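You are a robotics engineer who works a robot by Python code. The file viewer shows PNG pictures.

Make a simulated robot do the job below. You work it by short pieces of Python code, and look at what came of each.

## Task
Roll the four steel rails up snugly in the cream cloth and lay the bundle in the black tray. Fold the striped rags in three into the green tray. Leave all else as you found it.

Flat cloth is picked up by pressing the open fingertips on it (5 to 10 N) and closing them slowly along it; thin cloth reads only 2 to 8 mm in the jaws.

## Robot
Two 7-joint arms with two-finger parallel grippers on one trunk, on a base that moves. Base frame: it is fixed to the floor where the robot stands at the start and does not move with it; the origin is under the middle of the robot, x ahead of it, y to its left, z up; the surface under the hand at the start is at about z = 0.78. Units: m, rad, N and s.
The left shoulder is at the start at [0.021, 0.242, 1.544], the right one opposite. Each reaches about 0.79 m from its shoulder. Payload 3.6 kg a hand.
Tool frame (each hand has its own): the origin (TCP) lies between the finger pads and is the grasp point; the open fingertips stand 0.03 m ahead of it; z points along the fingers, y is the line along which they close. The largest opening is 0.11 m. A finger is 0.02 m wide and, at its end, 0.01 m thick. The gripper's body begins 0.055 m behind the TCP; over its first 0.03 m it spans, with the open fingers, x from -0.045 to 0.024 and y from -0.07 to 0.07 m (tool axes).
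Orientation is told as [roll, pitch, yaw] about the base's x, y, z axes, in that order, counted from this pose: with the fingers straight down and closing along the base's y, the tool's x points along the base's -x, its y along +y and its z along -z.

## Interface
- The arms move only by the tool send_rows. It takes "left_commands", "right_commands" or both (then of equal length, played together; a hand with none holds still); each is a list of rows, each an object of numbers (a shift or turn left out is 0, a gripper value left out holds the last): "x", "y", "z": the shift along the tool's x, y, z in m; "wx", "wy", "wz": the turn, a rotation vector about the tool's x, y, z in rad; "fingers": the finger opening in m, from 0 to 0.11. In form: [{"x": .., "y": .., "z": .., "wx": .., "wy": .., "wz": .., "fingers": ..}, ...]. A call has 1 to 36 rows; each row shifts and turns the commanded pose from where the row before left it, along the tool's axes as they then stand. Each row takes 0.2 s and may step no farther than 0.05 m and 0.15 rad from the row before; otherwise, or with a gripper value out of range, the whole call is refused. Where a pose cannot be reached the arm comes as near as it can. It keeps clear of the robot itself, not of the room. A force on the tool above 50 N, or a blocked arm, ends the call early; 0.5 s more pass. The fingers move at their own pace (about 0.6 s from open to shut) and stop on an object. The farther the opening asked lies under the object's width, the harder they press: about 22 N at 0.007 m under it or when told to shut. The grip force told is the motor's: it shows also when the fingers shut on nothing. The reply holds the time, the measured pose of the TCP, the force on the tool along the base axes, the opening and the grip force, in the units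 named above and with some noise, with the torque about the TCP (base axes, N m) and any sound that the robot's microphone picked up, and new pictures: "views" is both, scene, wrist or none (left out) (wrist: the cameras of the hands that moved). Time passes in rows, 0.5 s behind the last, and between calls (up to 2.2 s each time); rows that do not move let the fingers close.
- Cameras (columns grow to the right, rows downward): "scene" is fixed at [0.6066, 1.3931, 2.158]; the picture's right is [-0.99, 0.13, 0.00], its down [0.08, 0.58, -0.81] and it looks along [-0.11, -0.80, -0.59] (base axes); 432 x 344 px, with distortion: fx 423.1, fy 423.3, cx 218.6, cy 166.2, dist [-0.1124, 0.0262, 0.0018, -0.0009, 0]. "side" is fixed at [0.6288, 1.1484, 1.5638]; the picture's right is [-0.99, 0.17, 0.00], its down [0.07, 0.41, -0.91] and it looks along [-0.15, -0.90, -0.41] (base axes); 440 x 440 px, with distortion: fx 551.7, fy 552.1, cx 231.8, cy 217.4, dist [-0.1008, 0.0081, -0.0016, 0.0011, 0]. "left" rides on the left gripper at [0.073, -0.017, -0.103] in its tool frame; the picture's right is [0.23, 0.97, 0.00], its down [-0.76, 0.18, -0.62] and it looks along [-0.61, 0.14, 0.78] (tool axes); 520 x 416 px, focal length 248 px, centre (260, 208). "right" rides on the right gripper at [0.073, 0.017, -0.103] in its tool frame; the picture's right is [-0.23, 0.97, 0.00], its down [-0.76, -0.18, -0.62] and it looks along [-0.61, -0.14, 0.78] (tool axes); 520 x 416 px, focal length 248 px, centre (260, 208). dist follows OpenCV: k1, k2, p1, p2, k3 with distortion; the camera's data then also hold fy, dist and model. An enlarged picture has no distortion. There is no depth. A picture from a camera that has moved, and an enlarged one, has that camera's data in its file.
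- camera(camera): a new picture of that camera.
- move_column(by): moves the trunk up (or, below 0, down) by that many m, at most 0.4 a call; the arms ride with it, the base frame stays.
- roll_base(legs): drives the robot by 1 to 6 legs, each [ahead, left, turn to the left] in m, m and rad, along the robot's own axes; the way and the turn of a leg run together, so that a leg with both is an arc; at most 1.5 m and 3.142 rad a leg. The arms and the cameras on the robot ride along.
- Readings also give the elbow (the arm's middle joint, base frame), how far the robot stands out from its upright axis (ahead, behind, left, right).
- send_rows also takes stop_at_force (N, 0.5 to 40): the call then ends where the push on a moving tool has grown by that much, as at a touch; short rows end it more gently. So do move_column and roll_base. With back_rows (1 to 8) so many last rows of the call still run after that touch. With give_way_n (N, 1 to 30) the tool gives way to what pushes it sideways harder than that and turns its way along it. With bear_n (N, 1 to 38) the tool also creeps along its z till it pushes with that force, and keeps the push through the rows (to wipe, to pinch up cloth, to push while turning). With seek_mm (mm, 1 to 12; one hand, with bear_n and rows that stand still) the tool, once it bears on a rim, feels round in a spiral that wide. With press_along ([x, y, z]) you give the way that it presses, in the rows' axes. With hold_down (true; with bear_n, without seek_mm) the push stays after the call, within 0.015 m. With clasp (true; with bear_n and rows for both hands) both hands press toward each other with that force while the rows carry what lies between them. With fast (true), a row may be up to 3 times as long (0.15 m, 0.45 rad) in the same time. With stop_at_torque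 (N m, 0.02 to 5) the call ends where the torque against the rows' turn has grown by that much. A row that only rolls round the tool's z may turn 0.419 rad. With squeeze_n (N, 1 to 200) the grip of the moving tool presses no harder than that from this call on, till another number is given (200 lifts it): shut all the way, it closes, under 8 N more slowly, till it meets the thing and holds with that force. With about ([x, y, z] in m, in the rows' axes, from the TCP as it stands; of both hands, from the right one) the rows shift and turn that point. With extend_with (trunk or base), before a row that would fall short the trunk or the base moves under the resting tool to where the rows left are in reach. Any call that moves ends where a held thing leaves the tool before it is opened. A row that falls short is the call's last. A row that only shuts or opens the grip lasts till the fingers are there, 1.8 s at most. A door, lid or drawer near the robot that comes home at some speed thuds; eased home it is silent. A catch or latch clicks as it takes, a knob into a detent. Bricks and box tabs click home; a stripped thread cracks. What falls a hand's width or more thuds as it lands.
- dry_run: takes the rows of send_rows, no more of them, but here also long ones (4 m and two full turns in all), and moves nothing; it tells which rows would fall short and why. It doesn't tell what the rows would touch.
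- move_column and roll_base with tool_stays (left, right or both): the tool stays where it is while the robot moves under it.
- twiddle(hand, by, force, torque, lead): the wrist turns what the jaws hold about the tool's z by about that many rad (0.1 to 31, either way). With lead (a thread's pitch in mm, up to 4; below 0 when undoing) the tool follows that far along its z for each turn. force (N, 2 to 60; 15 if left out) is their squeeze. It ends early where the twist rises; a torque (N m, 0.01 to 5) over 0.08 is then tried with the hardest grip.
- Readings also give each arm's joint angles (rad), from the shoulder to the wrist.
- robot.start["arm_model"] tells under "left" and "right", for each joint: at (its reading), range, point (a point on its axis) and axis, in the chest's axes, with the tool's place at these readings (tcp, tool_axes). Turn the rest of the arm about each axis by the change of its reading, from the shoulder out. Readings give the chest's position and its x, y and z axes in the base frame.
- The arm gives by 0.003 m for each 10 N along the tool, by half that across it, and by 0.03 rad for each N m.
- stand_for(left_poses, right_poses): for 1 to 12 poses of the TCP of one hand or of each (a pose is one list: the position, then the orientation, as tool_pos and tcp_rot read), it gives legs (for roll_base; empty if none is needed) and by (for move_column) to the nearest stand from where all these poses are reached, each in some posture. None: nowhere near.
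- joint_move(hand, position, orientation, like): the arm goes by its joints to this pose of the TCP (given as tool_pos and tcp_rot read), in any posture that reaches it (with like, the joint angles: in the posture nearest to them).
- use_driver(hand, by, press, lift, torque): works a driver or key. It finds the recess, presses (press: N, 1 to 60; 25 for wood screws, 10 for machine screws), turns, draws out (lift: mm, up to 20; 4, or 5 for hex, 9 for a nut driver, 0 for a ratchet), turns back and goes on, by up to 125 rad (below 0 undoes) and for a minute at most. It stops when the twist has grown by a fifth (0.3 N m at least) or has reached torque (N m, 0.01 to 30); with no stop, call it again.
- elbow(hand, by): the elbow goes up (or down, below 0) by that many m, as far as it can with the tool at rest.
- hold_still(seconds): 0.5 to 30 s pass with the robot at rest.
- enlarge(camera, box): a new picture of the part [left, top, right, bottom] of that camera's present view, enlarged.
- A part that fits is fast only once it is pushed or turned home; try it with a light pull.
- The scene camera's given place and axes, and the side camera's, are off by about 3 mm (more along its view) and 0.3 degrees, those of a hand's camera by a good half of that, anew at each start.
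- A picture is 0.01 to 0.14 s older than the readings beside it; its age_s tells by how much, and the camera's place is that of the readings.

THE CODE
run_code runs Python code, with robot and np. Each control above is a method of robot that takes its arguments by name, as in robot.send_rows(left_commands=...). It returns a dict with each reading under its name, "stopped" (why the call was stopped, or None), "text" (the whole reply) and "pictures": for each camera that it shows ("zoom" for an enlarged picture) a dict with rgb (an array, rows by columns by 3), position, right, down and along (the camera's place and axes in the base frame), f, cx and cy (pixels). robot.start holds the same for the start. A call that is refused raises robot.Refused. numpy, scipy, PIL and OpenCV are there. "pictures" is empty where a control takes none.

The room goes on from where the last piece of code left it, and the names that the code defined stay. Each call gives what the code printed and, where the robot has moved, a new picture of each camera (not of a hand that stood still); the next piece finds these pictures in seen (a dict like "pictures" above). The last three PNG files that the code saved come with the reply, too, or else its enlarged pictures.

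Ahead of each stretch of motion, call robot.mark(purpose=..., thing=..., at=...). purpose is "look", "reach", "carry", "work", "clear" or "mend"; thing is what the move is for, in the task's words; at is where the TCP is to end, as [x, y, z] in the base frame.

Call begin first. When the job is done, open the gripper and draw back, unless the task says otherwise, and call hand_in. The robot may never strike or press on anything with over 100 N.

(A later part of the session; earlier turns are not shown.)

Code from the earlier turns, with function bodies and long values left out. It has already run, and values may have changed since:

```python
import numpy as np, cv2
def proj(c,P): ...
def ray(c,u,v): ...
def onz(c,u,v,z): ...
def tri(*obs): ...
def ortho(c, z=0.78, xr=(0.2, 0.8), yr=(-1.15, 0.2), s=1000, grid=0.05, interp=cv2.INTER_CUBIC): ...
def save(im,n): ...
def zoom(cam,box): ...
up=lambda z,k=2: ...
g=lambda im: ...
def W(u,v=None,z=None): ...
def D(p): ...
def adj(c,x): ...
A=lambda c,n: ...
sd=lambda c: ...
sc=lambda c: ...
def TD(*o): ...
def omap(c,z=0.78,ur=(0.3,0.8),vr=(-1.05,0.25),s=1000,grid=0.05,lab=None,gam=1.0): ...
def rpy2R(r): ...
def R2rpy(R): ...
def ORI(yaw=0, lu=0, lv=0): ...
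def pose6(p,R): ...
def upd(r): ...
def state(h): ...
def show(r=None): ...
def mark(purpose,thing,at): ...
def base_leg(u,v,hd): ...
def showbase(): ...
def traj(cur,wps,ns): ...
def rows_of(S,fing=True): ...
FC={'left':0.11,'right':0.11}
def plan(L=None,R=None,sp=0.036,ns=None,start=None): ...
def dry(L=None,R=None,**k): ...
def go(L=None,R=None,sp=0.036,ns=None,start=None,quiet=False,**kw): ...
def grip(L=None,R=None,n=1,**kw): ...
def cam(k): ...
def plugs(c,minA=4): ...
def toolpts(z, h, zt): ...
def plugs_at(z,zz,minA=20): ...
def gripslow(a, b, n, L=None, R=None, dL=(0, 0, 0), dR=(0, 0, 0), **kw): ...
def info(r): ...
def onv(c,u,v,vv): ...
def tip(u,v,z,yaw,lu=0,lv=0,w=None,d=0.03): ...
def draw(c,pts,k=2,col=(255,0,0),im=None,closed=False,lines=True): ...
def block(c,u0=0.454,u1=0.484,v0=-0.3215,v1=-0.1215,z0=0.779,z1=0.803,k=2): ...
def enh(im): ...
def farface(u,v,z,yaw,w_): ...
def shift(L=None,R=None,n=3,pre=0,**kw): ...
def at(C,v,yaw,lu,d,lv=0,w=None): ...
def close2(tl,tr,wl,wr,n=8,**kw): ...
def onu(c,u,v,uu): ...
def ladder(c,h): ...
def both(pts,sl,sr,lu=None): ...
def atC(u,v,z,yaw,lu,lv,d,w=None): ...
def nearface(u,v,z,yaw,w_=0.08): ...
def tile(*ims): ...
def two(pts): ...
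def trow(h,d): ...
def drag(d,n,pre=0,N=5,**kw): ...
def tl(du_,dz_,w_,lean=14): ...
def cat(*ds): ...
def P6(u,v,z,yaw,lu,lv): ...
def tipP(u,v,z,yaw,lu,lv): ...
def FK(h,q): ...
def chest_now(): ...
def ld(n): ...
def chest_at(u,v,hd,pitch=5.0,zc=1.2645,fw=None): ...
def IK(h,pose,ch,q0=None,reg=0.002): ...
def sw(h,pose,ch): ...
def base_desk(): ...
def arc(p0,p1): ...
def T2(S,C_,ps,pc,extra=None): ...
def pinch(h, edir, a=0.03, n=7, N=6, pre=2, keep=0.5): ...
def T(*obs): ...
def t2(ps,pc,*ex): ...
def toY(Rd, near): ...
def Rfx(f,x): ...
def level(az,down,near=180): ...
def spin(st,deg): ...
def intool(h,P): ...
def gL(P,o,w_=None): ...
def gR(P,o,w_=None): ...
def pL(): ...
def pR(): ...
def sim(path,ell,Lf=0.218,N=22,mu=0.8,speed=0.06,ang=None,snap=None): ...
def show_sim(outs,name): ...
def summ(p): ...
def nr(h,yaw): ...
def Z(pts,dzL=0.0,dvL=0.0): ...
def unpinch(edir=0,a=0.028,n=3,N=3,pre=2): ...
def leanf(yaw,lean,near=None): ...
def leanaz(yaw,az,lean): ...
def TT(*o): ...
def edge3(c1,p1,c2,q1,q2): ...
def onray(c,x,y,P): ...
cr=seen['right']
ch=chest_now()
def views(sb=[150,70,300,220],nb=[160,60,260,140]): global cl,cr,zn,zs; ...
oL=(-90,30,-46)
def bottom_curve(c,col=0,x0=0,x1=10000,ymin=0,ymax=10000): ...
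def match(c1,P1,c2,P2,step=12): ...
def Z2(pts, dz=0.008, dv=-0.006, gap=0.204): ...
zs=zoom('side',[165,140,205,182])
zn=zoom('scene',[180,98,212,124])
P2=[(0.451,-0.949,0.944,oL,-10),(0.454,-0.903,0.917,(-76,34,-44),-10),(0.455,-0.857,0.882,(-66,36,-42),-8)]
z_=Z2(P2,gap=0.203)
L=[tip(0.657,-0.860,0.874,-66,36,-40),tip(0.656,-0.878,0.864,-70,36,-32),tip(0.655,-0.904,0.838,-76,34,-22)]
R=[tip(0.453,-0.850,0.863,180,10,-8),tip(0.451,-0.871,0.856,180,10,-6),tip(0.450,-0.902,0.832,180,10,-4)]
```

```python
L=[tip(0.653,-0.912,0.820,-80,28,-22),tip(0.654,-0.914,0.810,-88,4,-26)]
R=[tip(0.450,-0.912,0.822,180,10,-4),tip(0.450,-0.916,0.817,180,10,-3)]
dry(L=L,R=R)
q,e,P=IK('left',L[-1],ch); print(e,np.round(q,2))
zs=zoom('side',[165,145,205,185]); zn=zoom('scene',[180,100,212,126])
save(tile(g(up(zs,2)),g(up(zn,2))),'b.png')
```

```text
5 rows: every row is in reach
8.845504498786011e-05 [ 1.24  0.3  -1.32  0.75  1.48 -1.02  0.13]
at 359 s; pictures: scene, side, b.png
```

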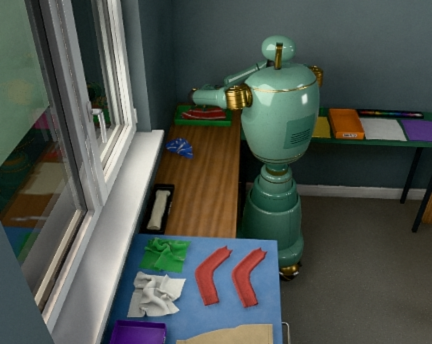

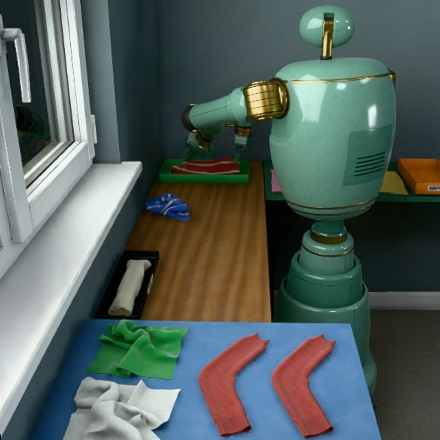

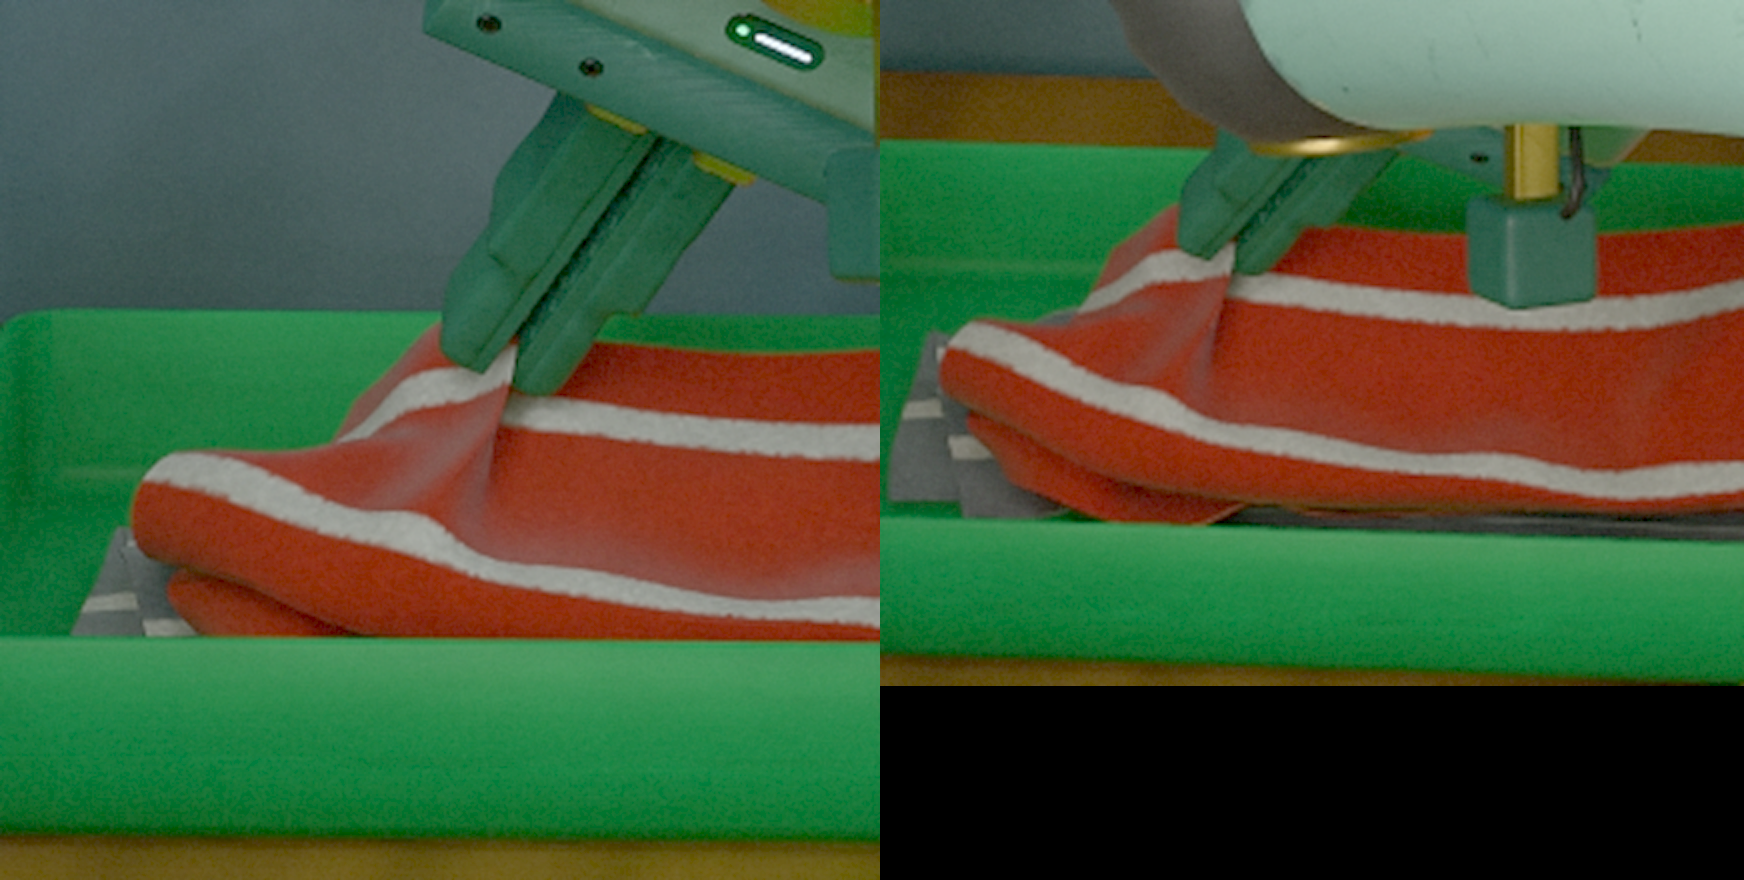

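```python
L=[tip(0.650,-0.909,0.821,-80,30,-22),tip(0.650,-0.911,0.811,-88,5,-24)]
R=[tip(0.450,-0.912,0.823,180,10,-4),tip(0.450,-0.916,0.817,180,10,-3)]
mark('work','red striped rag',L[-1])
r=go(L=L,R=R,ns=[3,5])
zs=zoom('side',[160,135,215,190]); zn=zoom('scene',[175,95,245,130]); cr=cam('right'); cl=cam('left')
save(tile(g(up(zs,2)),g(up(zn,2))),'b.png'); save(tile(g(up(cr,1.7)),g(up(cl,1.7))),'a.png')
```

```text
["left joints allow a turn about the tool's z of: [3.142, -2.793]", "right joints allow a turn about the tool's z of: [6.109, -0.175]"]
left p [ 0.6479 -0.8987  0.838 ] o [-87.9   5.3 -23.9] w 0.0023 gf 21.6 F [ 0.3  0.5 -0.1] elb [ 0.58 -0.55  1.1 ] q [ 1.3   0.32 -1.46  0.79  1.53 -1.02  0.21]
right p [ 0.4448 -0.9145  0.847 ] o [179.9   9.9  -3. ] w 0.002 gf 22.3 F [-0.5 -0.6  0.6] elb [ 0.15 -0.87  1.16] q [ 1.57 -0.   -2.06  0.95  1.99 -1.09 -2.85]
at 361 s; pictures: scene, right, left, side, b.png, a.png
```

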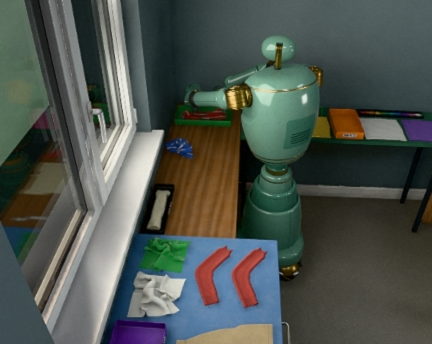

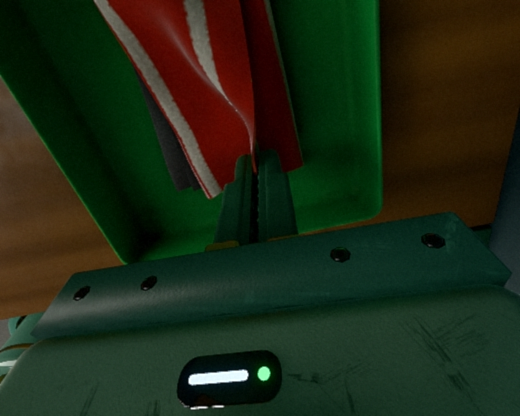

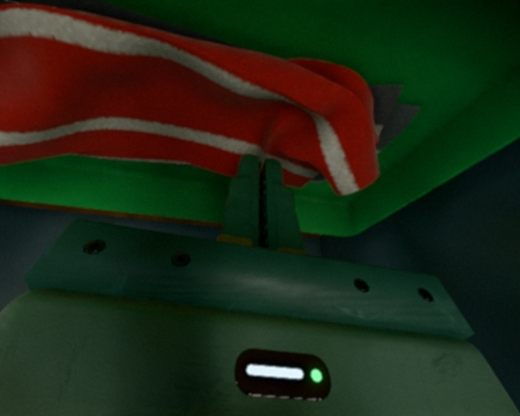

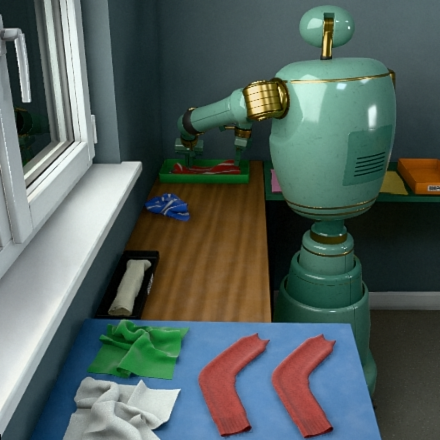

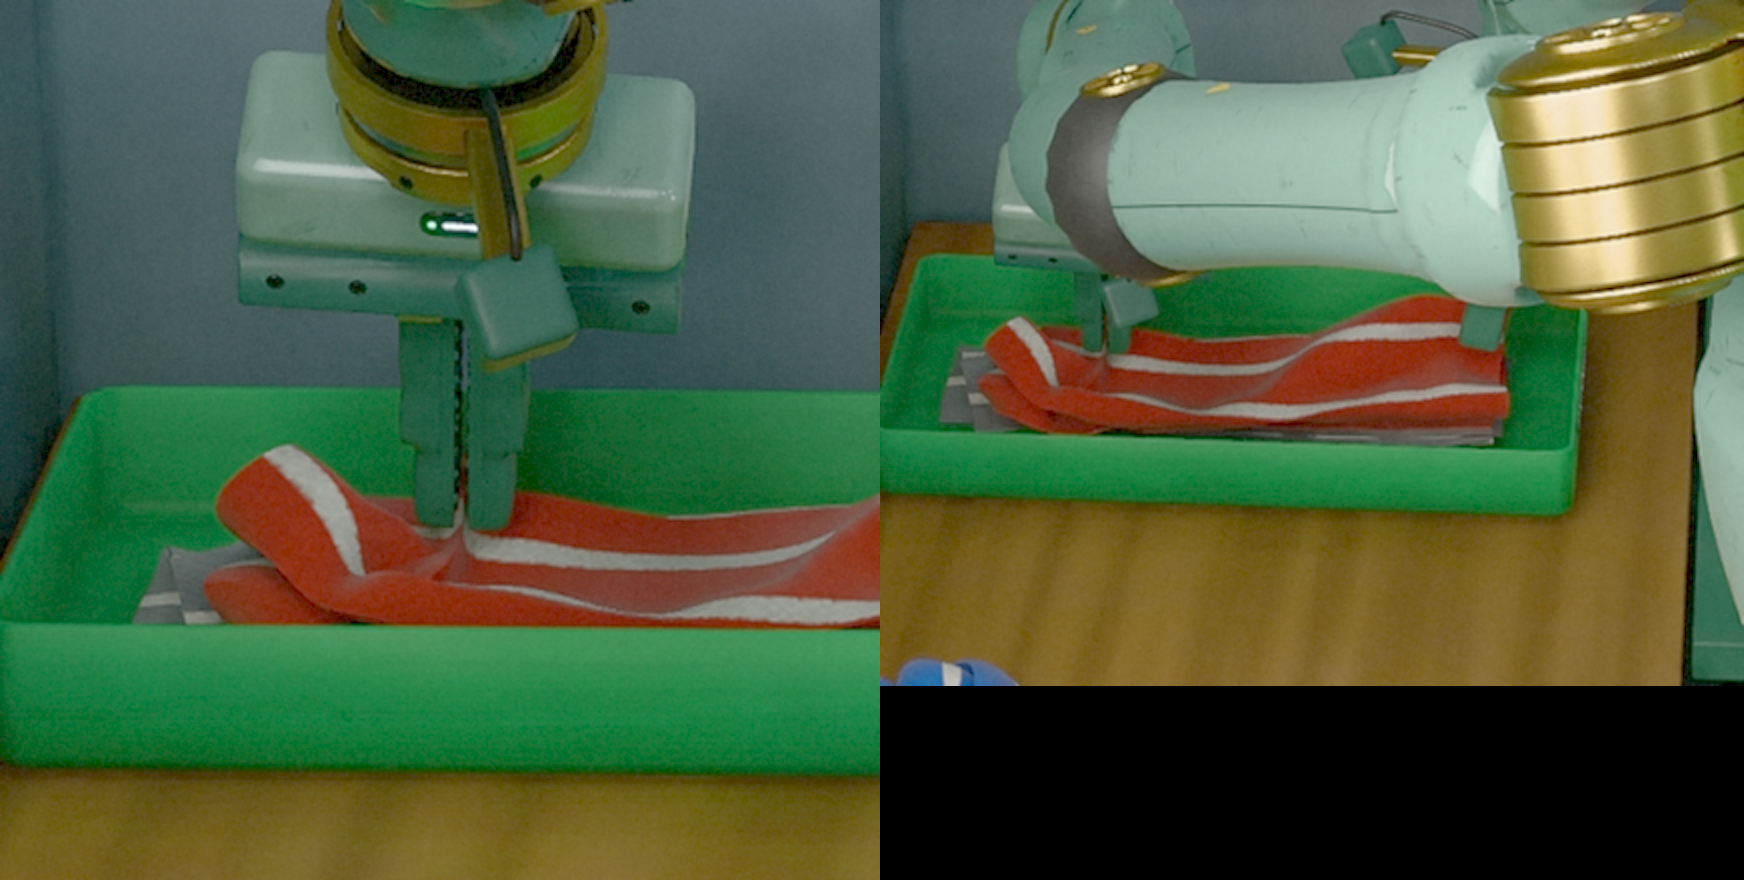

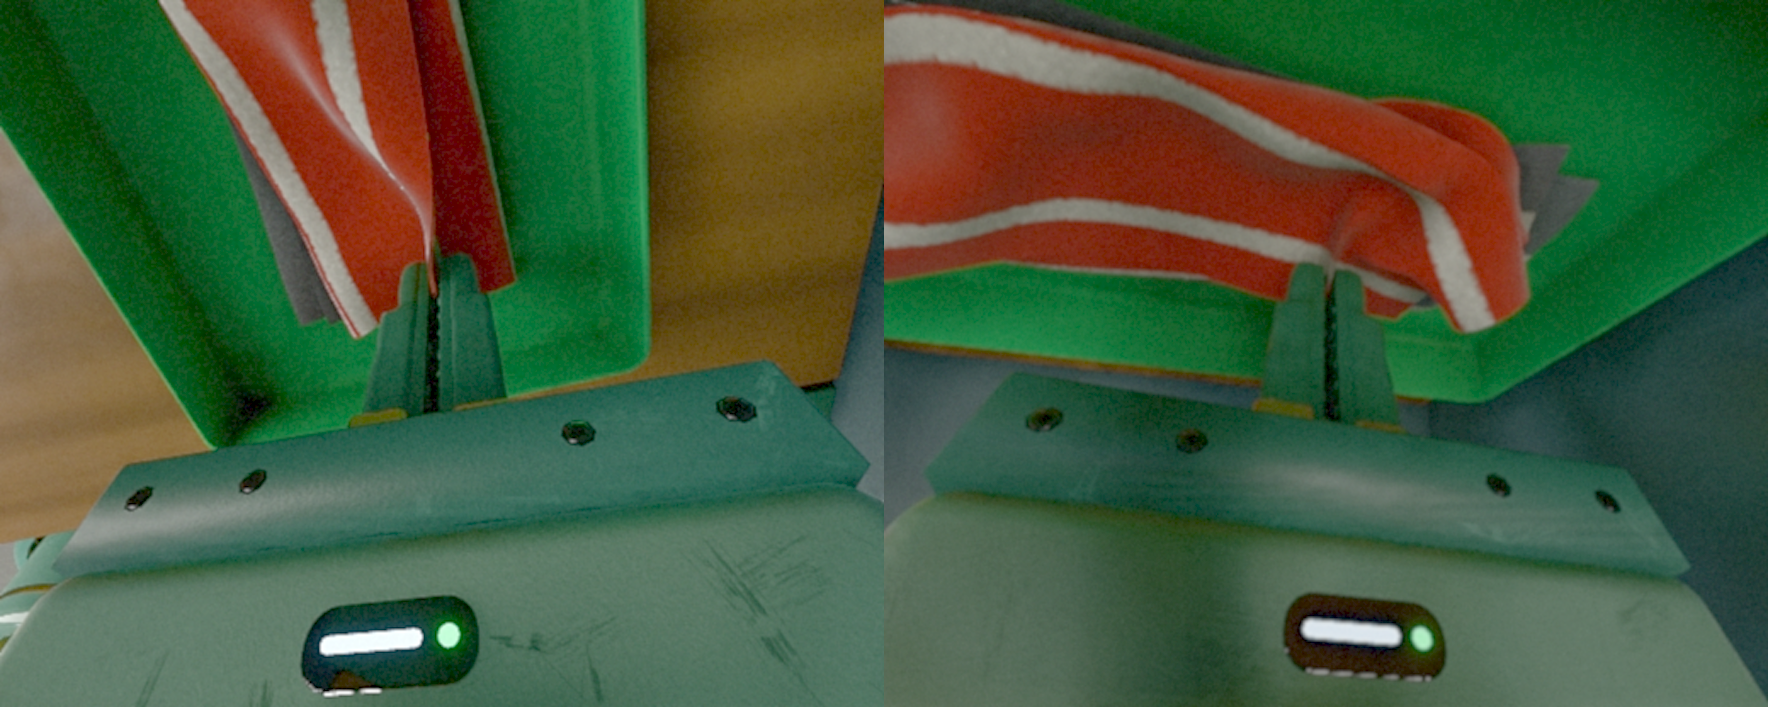

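```python
e=np.array([1.0,0,0]); n=4; a=0.034
rows=[{} for _ in range(5)]+[dict(trow('left',e*0.020/n),fingers=float(0.002+(a-0.002)*(i+1)/n)) for i in range(n)]
mark('work','red striped rag',state('left')[:3]+np.array([0.02,-0.004,-0.01]))
r=upd(robot.send_rows(left_commands=rows,bear_n=3)); FC['left']=a; print(r['stopped']); show(r)
zs=zoom('side',[160,135,215,190]); zn=zoom('scene',[175,95,245,130]); cr=cam('right'); cl=cam('left')
save(tile(g(up(zs,2)),g(up(zn,2))),'b.png'); save(tile(g(up(cr,1.7)),g(up(cl,1.7))),'a.png')
```

```text
None
left p [ 0.6676 -0.8993  0.8361] o [-87.9   5.3 -23.7] w 0.0342 gf 0.1 F [-0.   0.5 -0.1] elb [ 0.57 -0.56  1.1 ] q [ 1.3   0.28 -1.42  0.65  1.58 -1.01  0.08]
right p [ 0.4447 -0.9147  0.847 ] o [179.9   9.9  -3. ] w 0.002 gf 22.0 F [-0.5 -0.6  0.5] elb [ 0.15 -0.87  1.16] q [ 1.57 -0.   -2.06  0.95  1.99 -1.09 -2.84]
at 363 s; pictures: scene, left, side, b.png, a.png
```

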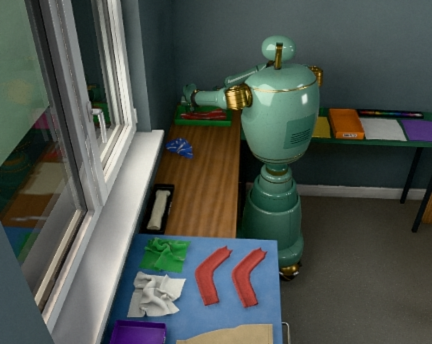

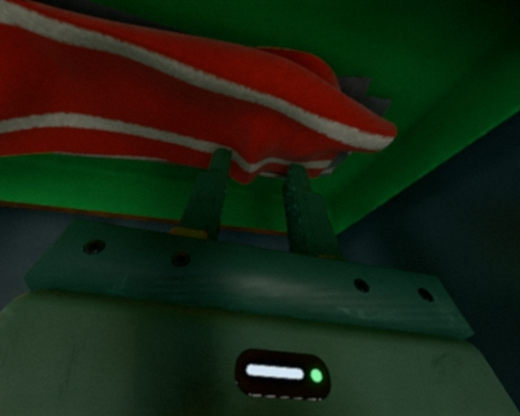

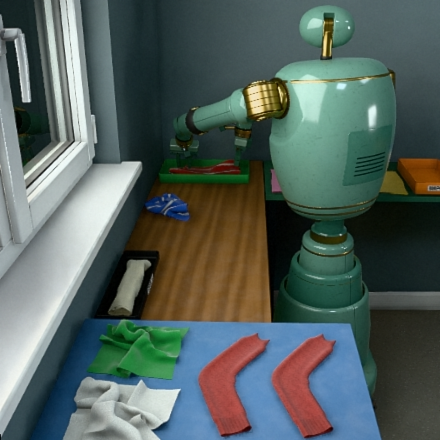

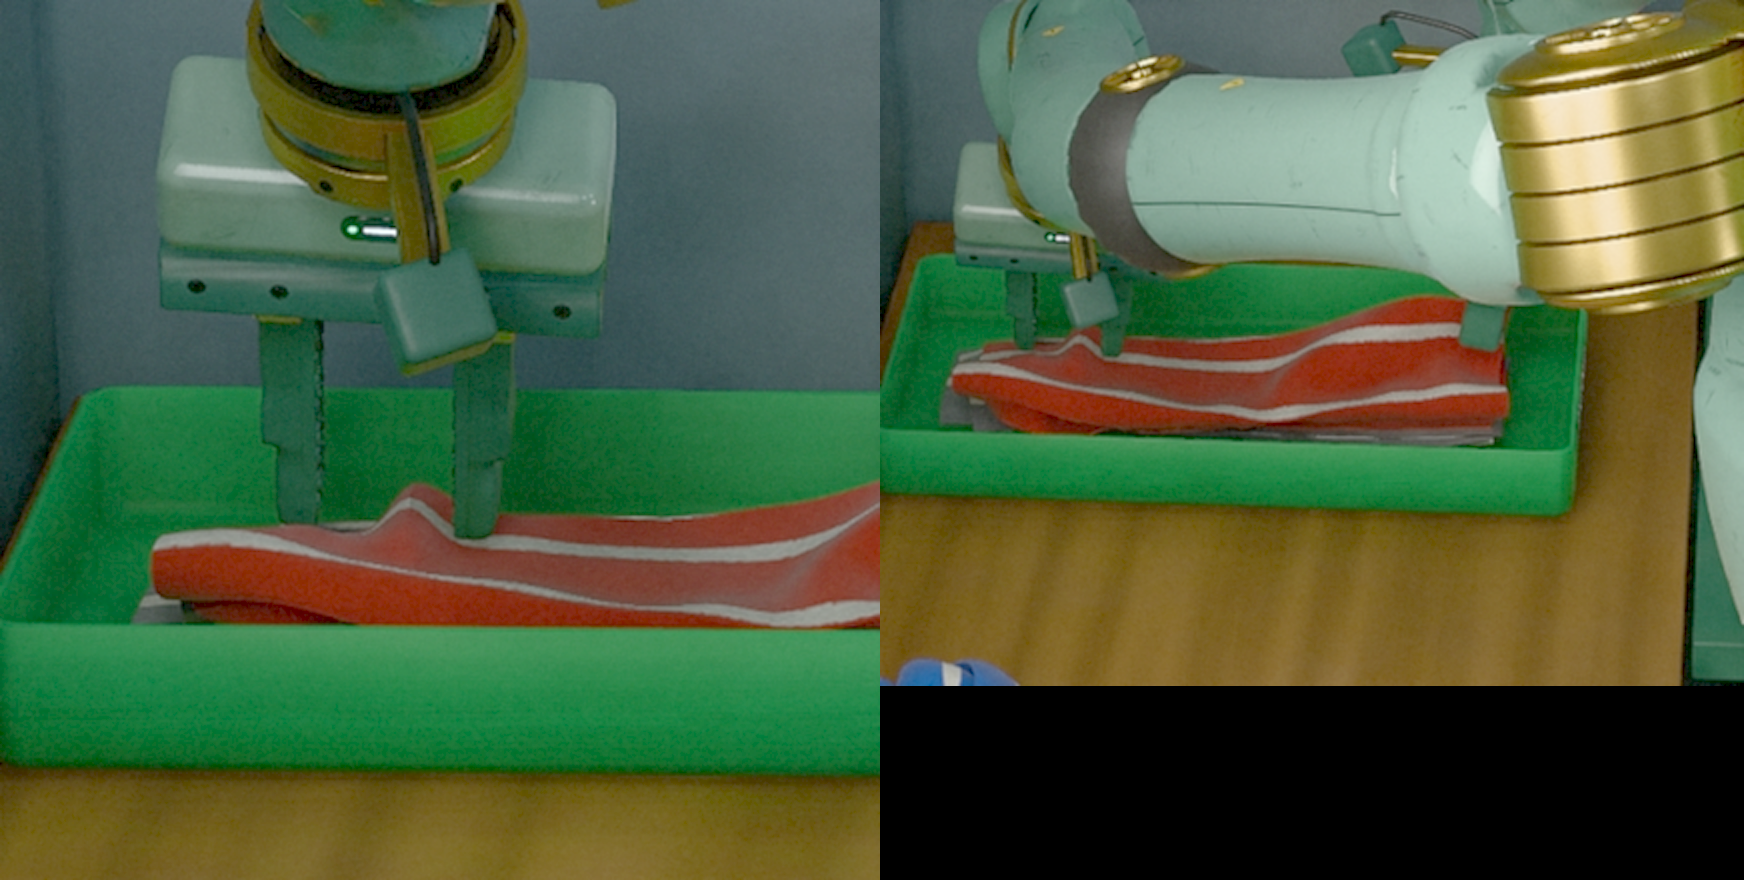

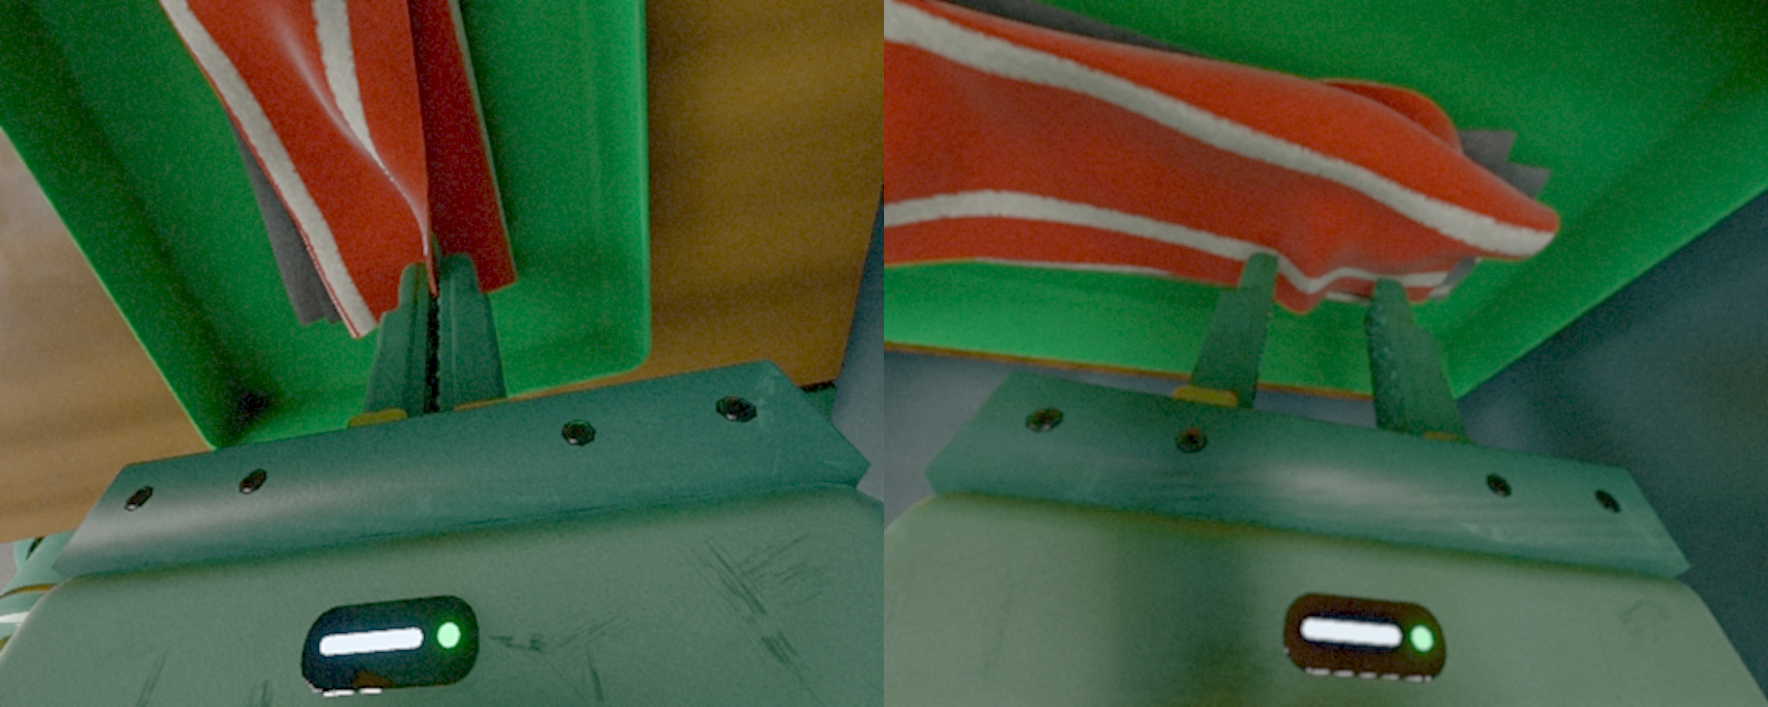

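```python
zs=zoom('side',[138,180,198,232]); zn=zoom('scene',[160,130,200,165])
save(tile(g(up(zs,2)),g(up(zn,2))),'b.png')
BS,BN=sd(zs),sc(zn)
save(tile(g(omap(BN,0.783,(0.56,0.79),(-0.70,-0.42),3000,0.02)),g(omap(BN,0.81,(0.56,0.79),(-0.70,-0.42),3000,0.02))),'c.png')
```

```text
at 363 s; pictures: b.png, c.png
```

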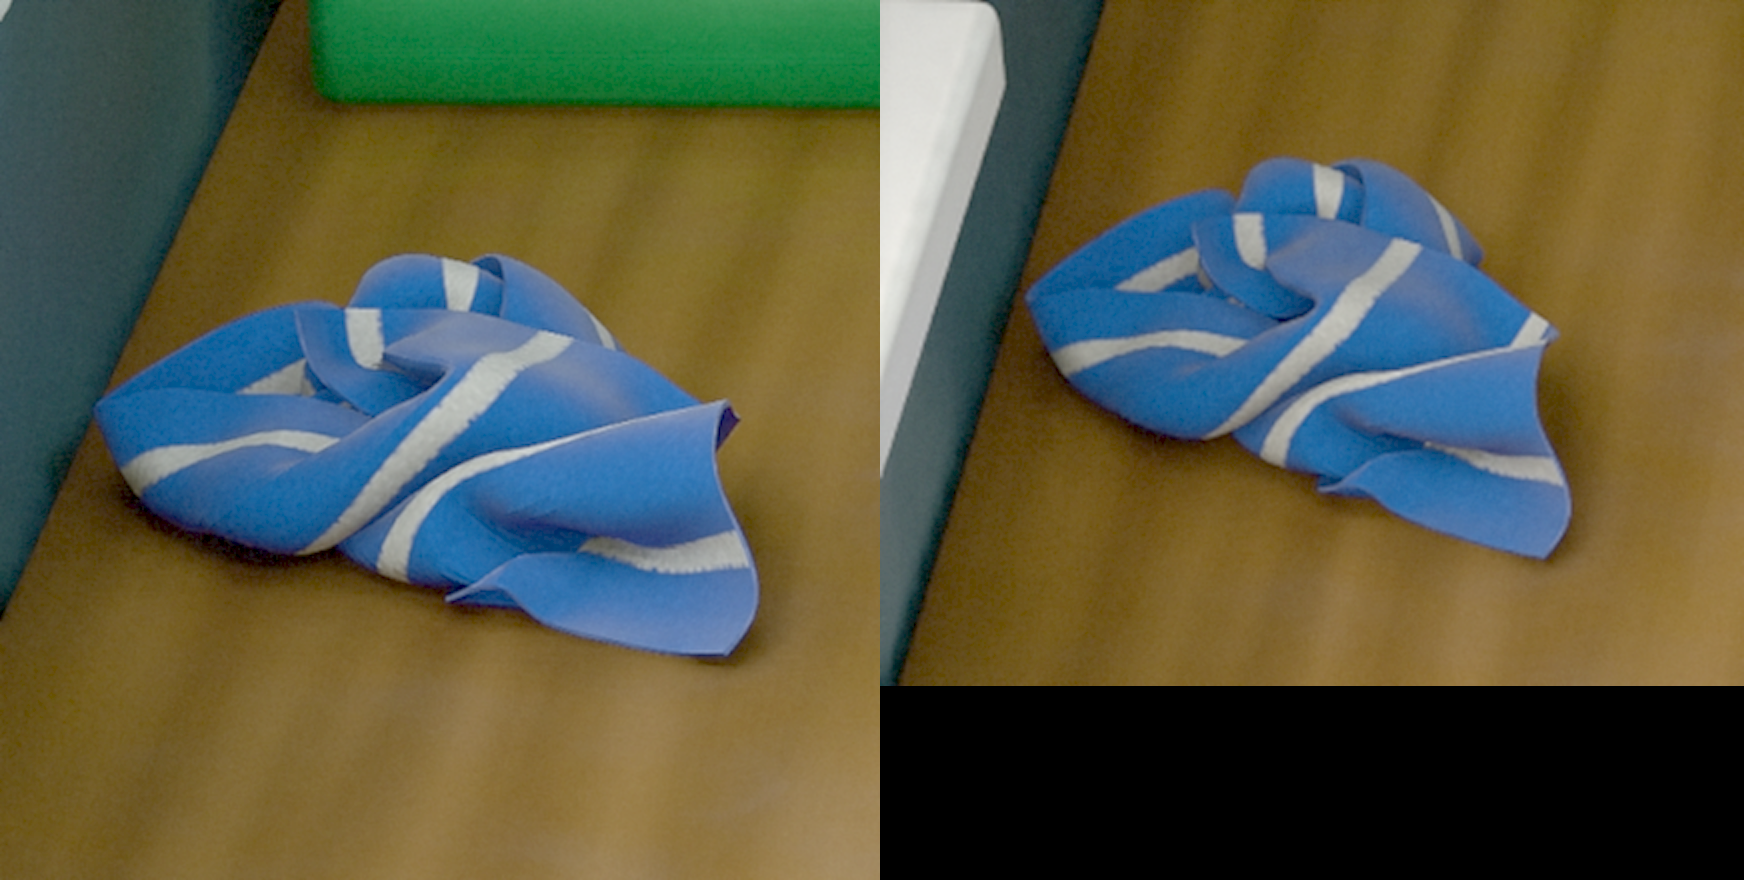

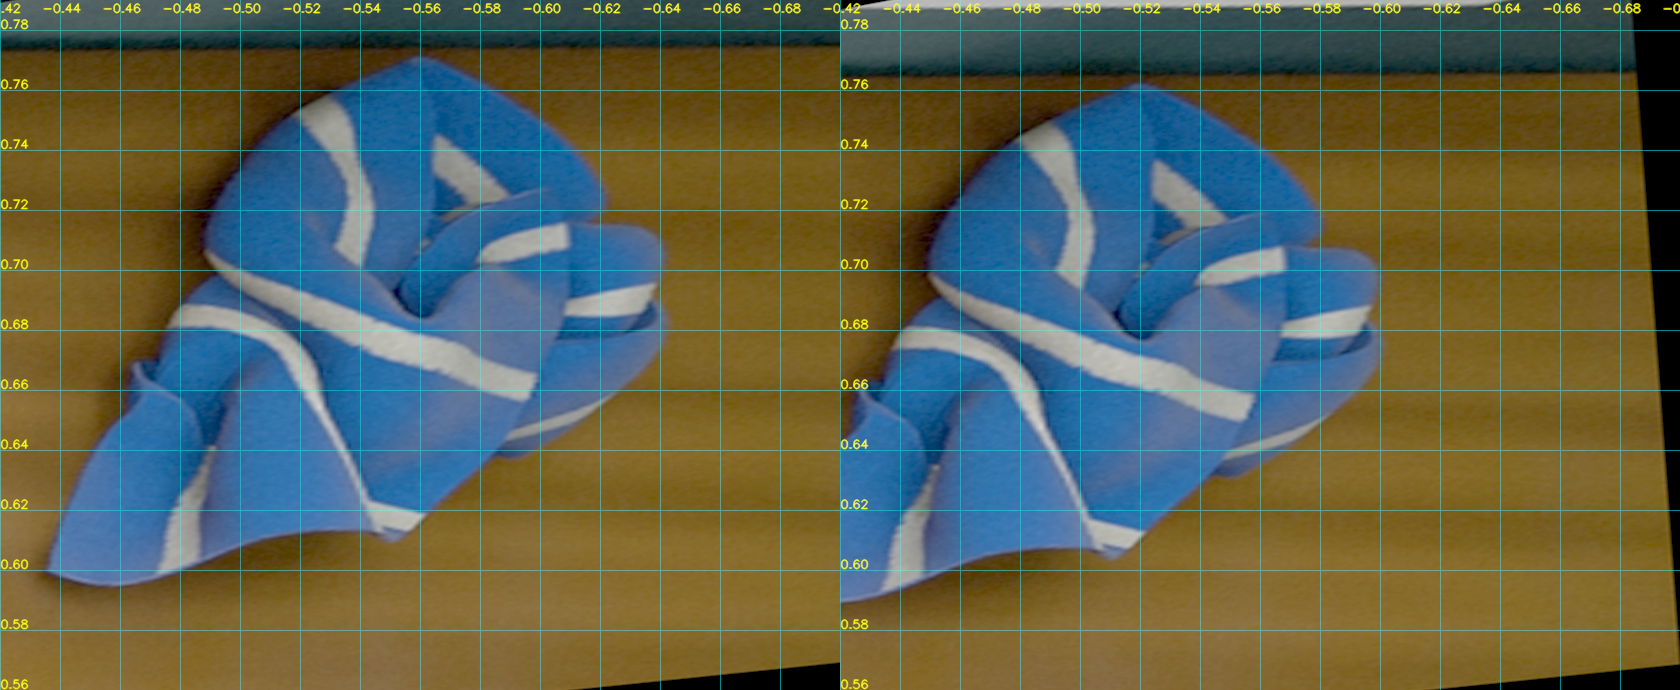

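```python
zs=zoom('side',[152,190,178,214]); zn=zoom('scene',[168,134,186,150])
save(tile(g(up(zs,2)),g(up(zn,2))),'b.png')
def B2(a,b): return TT((BS,a[0]/2,a[1]/2),(BN,(b[0]-880)/2,b[1]/2))
print('C',B2((297,308),(1197,221)))
print('e top L',B2((346,309),(1233,214)),'e top R',B2((379,309),(1261,213)))
print('e bottom',B2((381,365),(1264,268)))
print('d top L',B2((540,333),(1393,238)),'d top R',B2((574,338),(1421,244)))
print('peak',B2((728,402),(1543,343)),'D',B2((726,655),(1546,558)),'wallpt',B2((94,412),(1027,298)))
print('back lobe stripe',B2((458,259),(1326,165)))
```

```text
C (array([ 0.7121, -0.5306,  0.8311]), array([0., 0.]))
e top L (array([ 0.7031, -0.5432,  0.8258]), array([0.6, 0.6])) e top R (array([ 0.6954, -0.5459,  0.8248]), array([0.5, 0.5]))
e bottom (array([ 0.6922, -0.527 ,  0.818 ]), array([0.3, 0.3]))
d top L (array([ 0.6557, -0.5417,  0.8207]), array([0.5, 0.5])) d top R (array([ 0.6472, -0.5397,  0.8203]), array([0.5, 0.5]))
peak (array([ 0.6023, -0.4731,  0.8319]), array([0.7, 0.7])) D (array([ 0.599 , -0.4321,  0.7856]), array([0.2, 0.2])) wallpt (array([ 0.7623, -0.5233,  0.8065]), array([0.6, 0.6]))
back lobe stripe (array([ 0.6783, -0.564 ,  0.8308]), array([0.5, 0.5]))
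at 363 s; pictures: b.png
```

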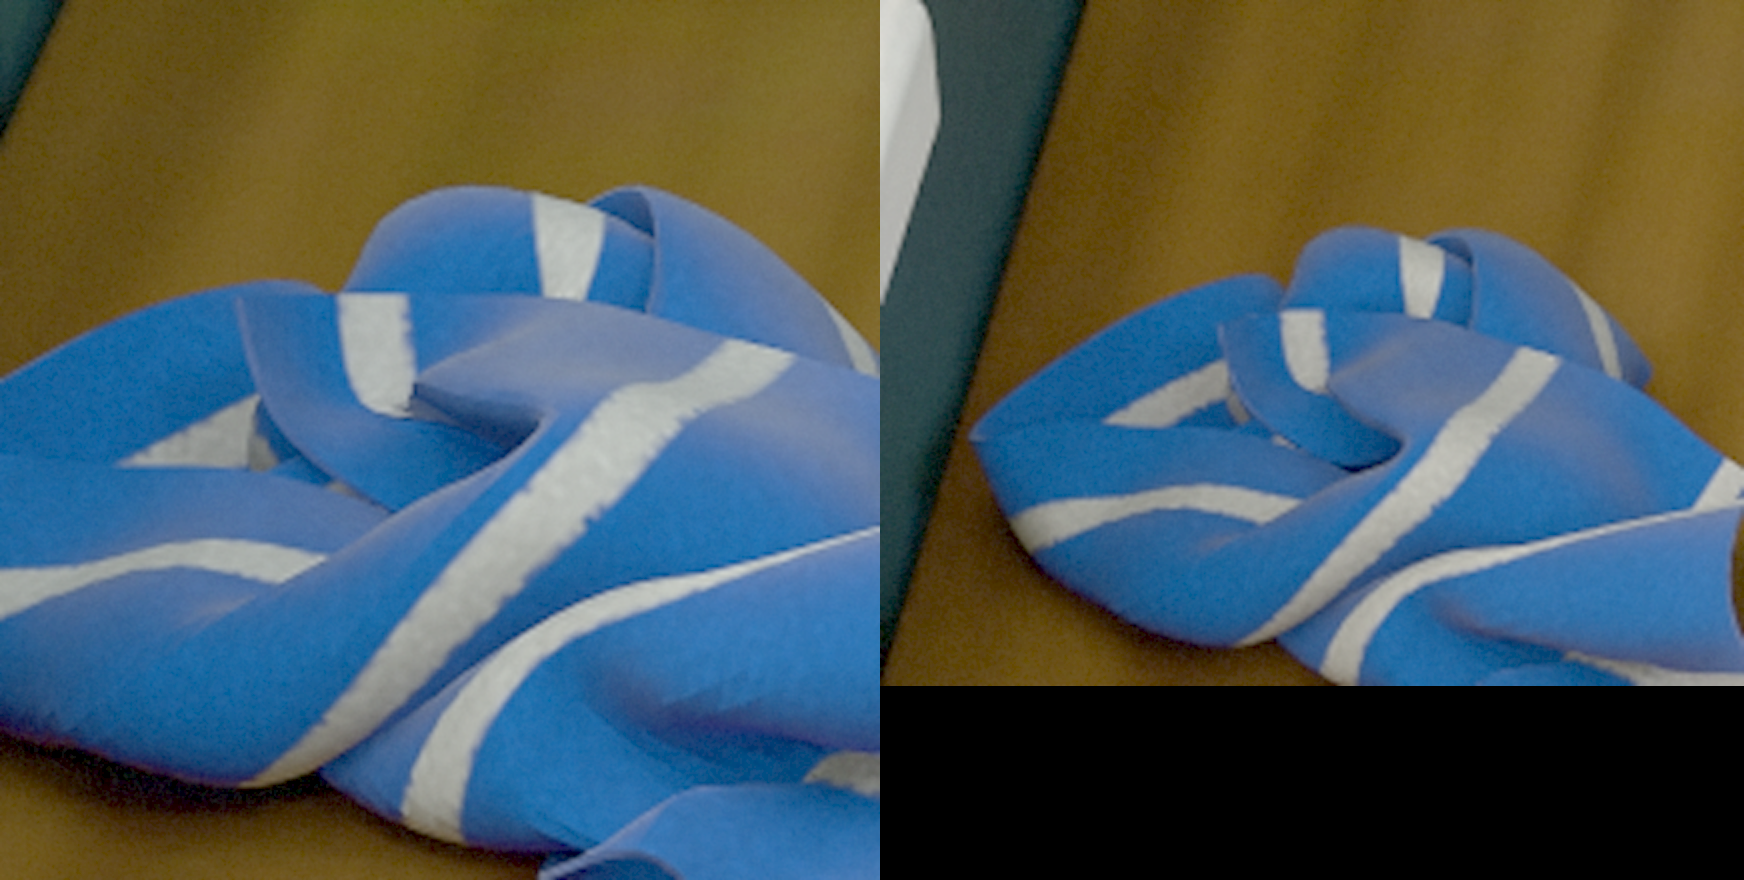

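```python
S2,N2=sd(zs),sc(zn)
def dens(P,n=60):
    P=np.array(P,float); t=np.r_[0,np.cumsum(np.linalg.norm(np.diff(P,axis=0),axis=1))]; s=np.linspace(0,t[-1],n)
    return np.c_[np.interp(s,t,P[:,0]),np.interp(s,t,P[:,1])]
e1=dens([(240,298),(245,345),(258,392),(277,427),(300,455),(340,484),(385,508)],12)/2
e2=(dens([(1220,325),(1222,355),(1230,385),(1247,412),(1270,435),(1305,455),(1345,467)],300)-[880,0])/2
print(np.round(match(S2,e1,N2,e2,1),4))
print(T((S2,339/2,294/2),(N2,(1280-880)/2,311/2)),T((S2,408/2,295/2),(N2,(1322-880)/2,310/2)),T((S2,410/2,415/2),(N2,(1327-880)/2,390/2)), T((S2,535/2,192/2),(N2,(1399-880)/2,235/2)))
q=None
for o in [(0,8,0),(10,8,15),(15,10,25),(15,10,35)]:
    for P in [(0.70,-0.55,0.88),(0.703,-0.53,0.812)]:
        q,e,pts=IK('left',tip(*P,*o),ch,q); print(o,P,round(e,4),np.round(q,2),'elb',np.round(pts[3],2),'wr',np.round(pts[5],2))
```

```text
[[ 0.7035 -0.4833  0.8499  0.0073]
 [ 0.7046 -0.4902  0.8439  0.0072]
 [ 0.7058 -0.4978  0.8376  0.0191]
 [ 0.7065 -0.5046  0.8318  0.021 ]
 [ 0.7068 -0.5103  0.8264  0.0086]
 [ 0.7057 -0.5108  0.8234  0.0228]
 [ 0.7047 -0.5136  0.8196  0.025 ]
 [ 0.7031 -0.5144  0.8168  0.009 ]
 [ 0.7005 -0.5133  0.8154  0.0416]
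 [ 0.6985 -0.5146  0.813   0.0064]
 [ 0.6958 -0.5139  0.8118  0.0026]
 [ 0.6936 -0.516   0.8095  0.0527]]
[ 0.7029 -0.5422  0.8264] [ 0.695  -0.5449  0.8252] [ 0.6931 -0.5322  0.8148] [ 0.6821 -0.5641  0.8311]
(0, 8, 0) (0.7, -0.55, 0.88) 0.0001 [ 1.37  1.32 -1.58  1.95  1.69 -1.57  2.14] elb [ 0.66 -0.27  1.18] wr [ 0.67 -0.55  1.1 ]
(0, 8, 0) (0.703, -0.53, 0.812) 0.0 [ 1.23  1.3  -1.64  1.87  1.5  -1.34  2.06] elb [ 0.66 -0.27  1.16] wr [ 0.67 -0.53  1.03]
(10, 8, 15) (0.7, -0.55, 0.88) 0.0 [ 1.51  1.13 -1.73  1.8   1.91 -1.88  2.48] elb [ 0.67 -0.33  1.18] wr [ 0.67 -0.61  1.09]
(10, 8, 15) (0.703, -0.53, 0.812) 0.0 [ 1.36  1.12 -1.75  1.72  1.72 -1.67  2.38] elb [ 0.67 -0.33  1.15] wr [ 0.67 -0.59  1.02]
(15, 10, 25) (0.7, -0.55, 0.88) 0.0 [ 1.59  1.   -1.87  1.69  2.04 -2.03  2.69] elb [ 0.67 -0.37  1.18] wr [ 0.67 -0.64  1.08]
(15, 10, 25) (0.703, -0.53, 0.812) 0.0 [ 1.43  0.98 -1.87  1.61  1.85 -1.83  2.59] elb [ 0.67 -0.37  1.15] wr [ 0.67 -0.62  1.01]
(15, 10, 35) (0.7, -0.55, 0.88) 0.0 [ 1.64  0.85 -2.    1.53  2.2  -2.14  2.74] elb [ 0.66 -0.42  1.19] wr [ 0.67 -0.68  1.06]
(15, 10, 35) (0.703, -0.53, 0.812) 0.0 [ 1.47  0.84 -1.98  1.44  2.02 -1.96  2.63] elb [ 0.66 -0.42  1.15] wr [ 0.67 -0.66  0.99]
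at 363 s; pictures: none, as the robot has not moved
```

```python
sl=state('left'); print(sl)
oh=(8,8,15)
L=[tip(0.670,-0.905,0.826,-88,6,-24,0.034),tip(0.668,-0.885,0.872,-84,8,-22,0.034),tip(0.675,-0.78,0.925,-55,8,-10,0.032),tip(0.690,-0.64,0.915,-15,8,6,0.030),tip(0.696,-0.556,0.872,*oh,0.030)]
orr=level(0,12)
R=[tip(0.450,-0.922,0.819,180,10,-5,0.026),tip(0.446,-0.926,0.860,180,14,-8,0.032),tip(0.440,-0.875,0.925,180,35,-8,0.032),tip(0.425,-0.80,0.95,180,62,-4,0.032),tip(0.410,-0.745,0.945,*orr,0.032)]
ns=[3,3,5,6,5]
dry(L=L,R=R,ns=ns)
```

```text
[  0.6676  -0.8993   0.8361 -87.8671   5.2632 -23.6874   0.0342]
22 rows: every row is in reach
at 363 s; pictures: scene, side
```

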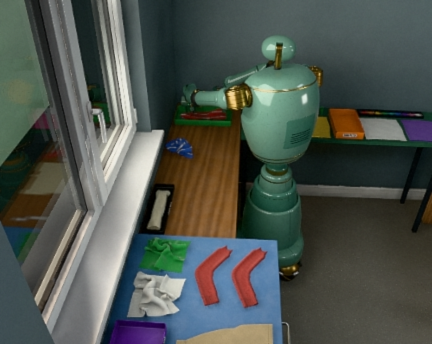

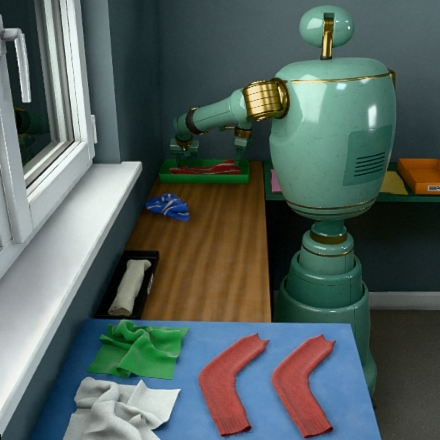

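```python
mark('clear','red striped rag',L[1])
r=go(L=L[:2],R=R[:2],ns=[3,3])
zs=zoom('side',[160,130,255,190]); zn=zoom('scene',[172,92,240,130]); cr=cam('right'); cl=cam('left')
save(tile(g(up(zs,2)),g(up(zn,2))),'b.png'); save(tile(g(up(cr,1.7)),g(up(cl,1.7))),'a.png')
```

```text
["left joints allow a turn about the tool's z of: [3.316, -2.443]", "right joints allow a turn about the tool's z of: [5.934, -0.349]"]
left p [ 0.6644 -0.8732  0.8987] o [-84.    8.1 -22.3] w 0.0342 gf 0.0 F [ 0.4  0.4 -0.2] elb [ 0.61 -0.52  1.13] q [ 1.38  0.48 -1.46  1.08  1.52 -1.2   0.47]
right p [ 0.4385 -0.9224  0.8886] o [179.9  14.1  -7.8] w 0.0319 gf 0.1 F [-0.1 -0.5  0.6] elb [ 0.13 -0.89  1.2 ] q [ 1.7   0.09 -2.08  1.19  1.85 -1.02 -2.66]
at 365 s; pictures: scene, right, left, side, b.png, a.png
```

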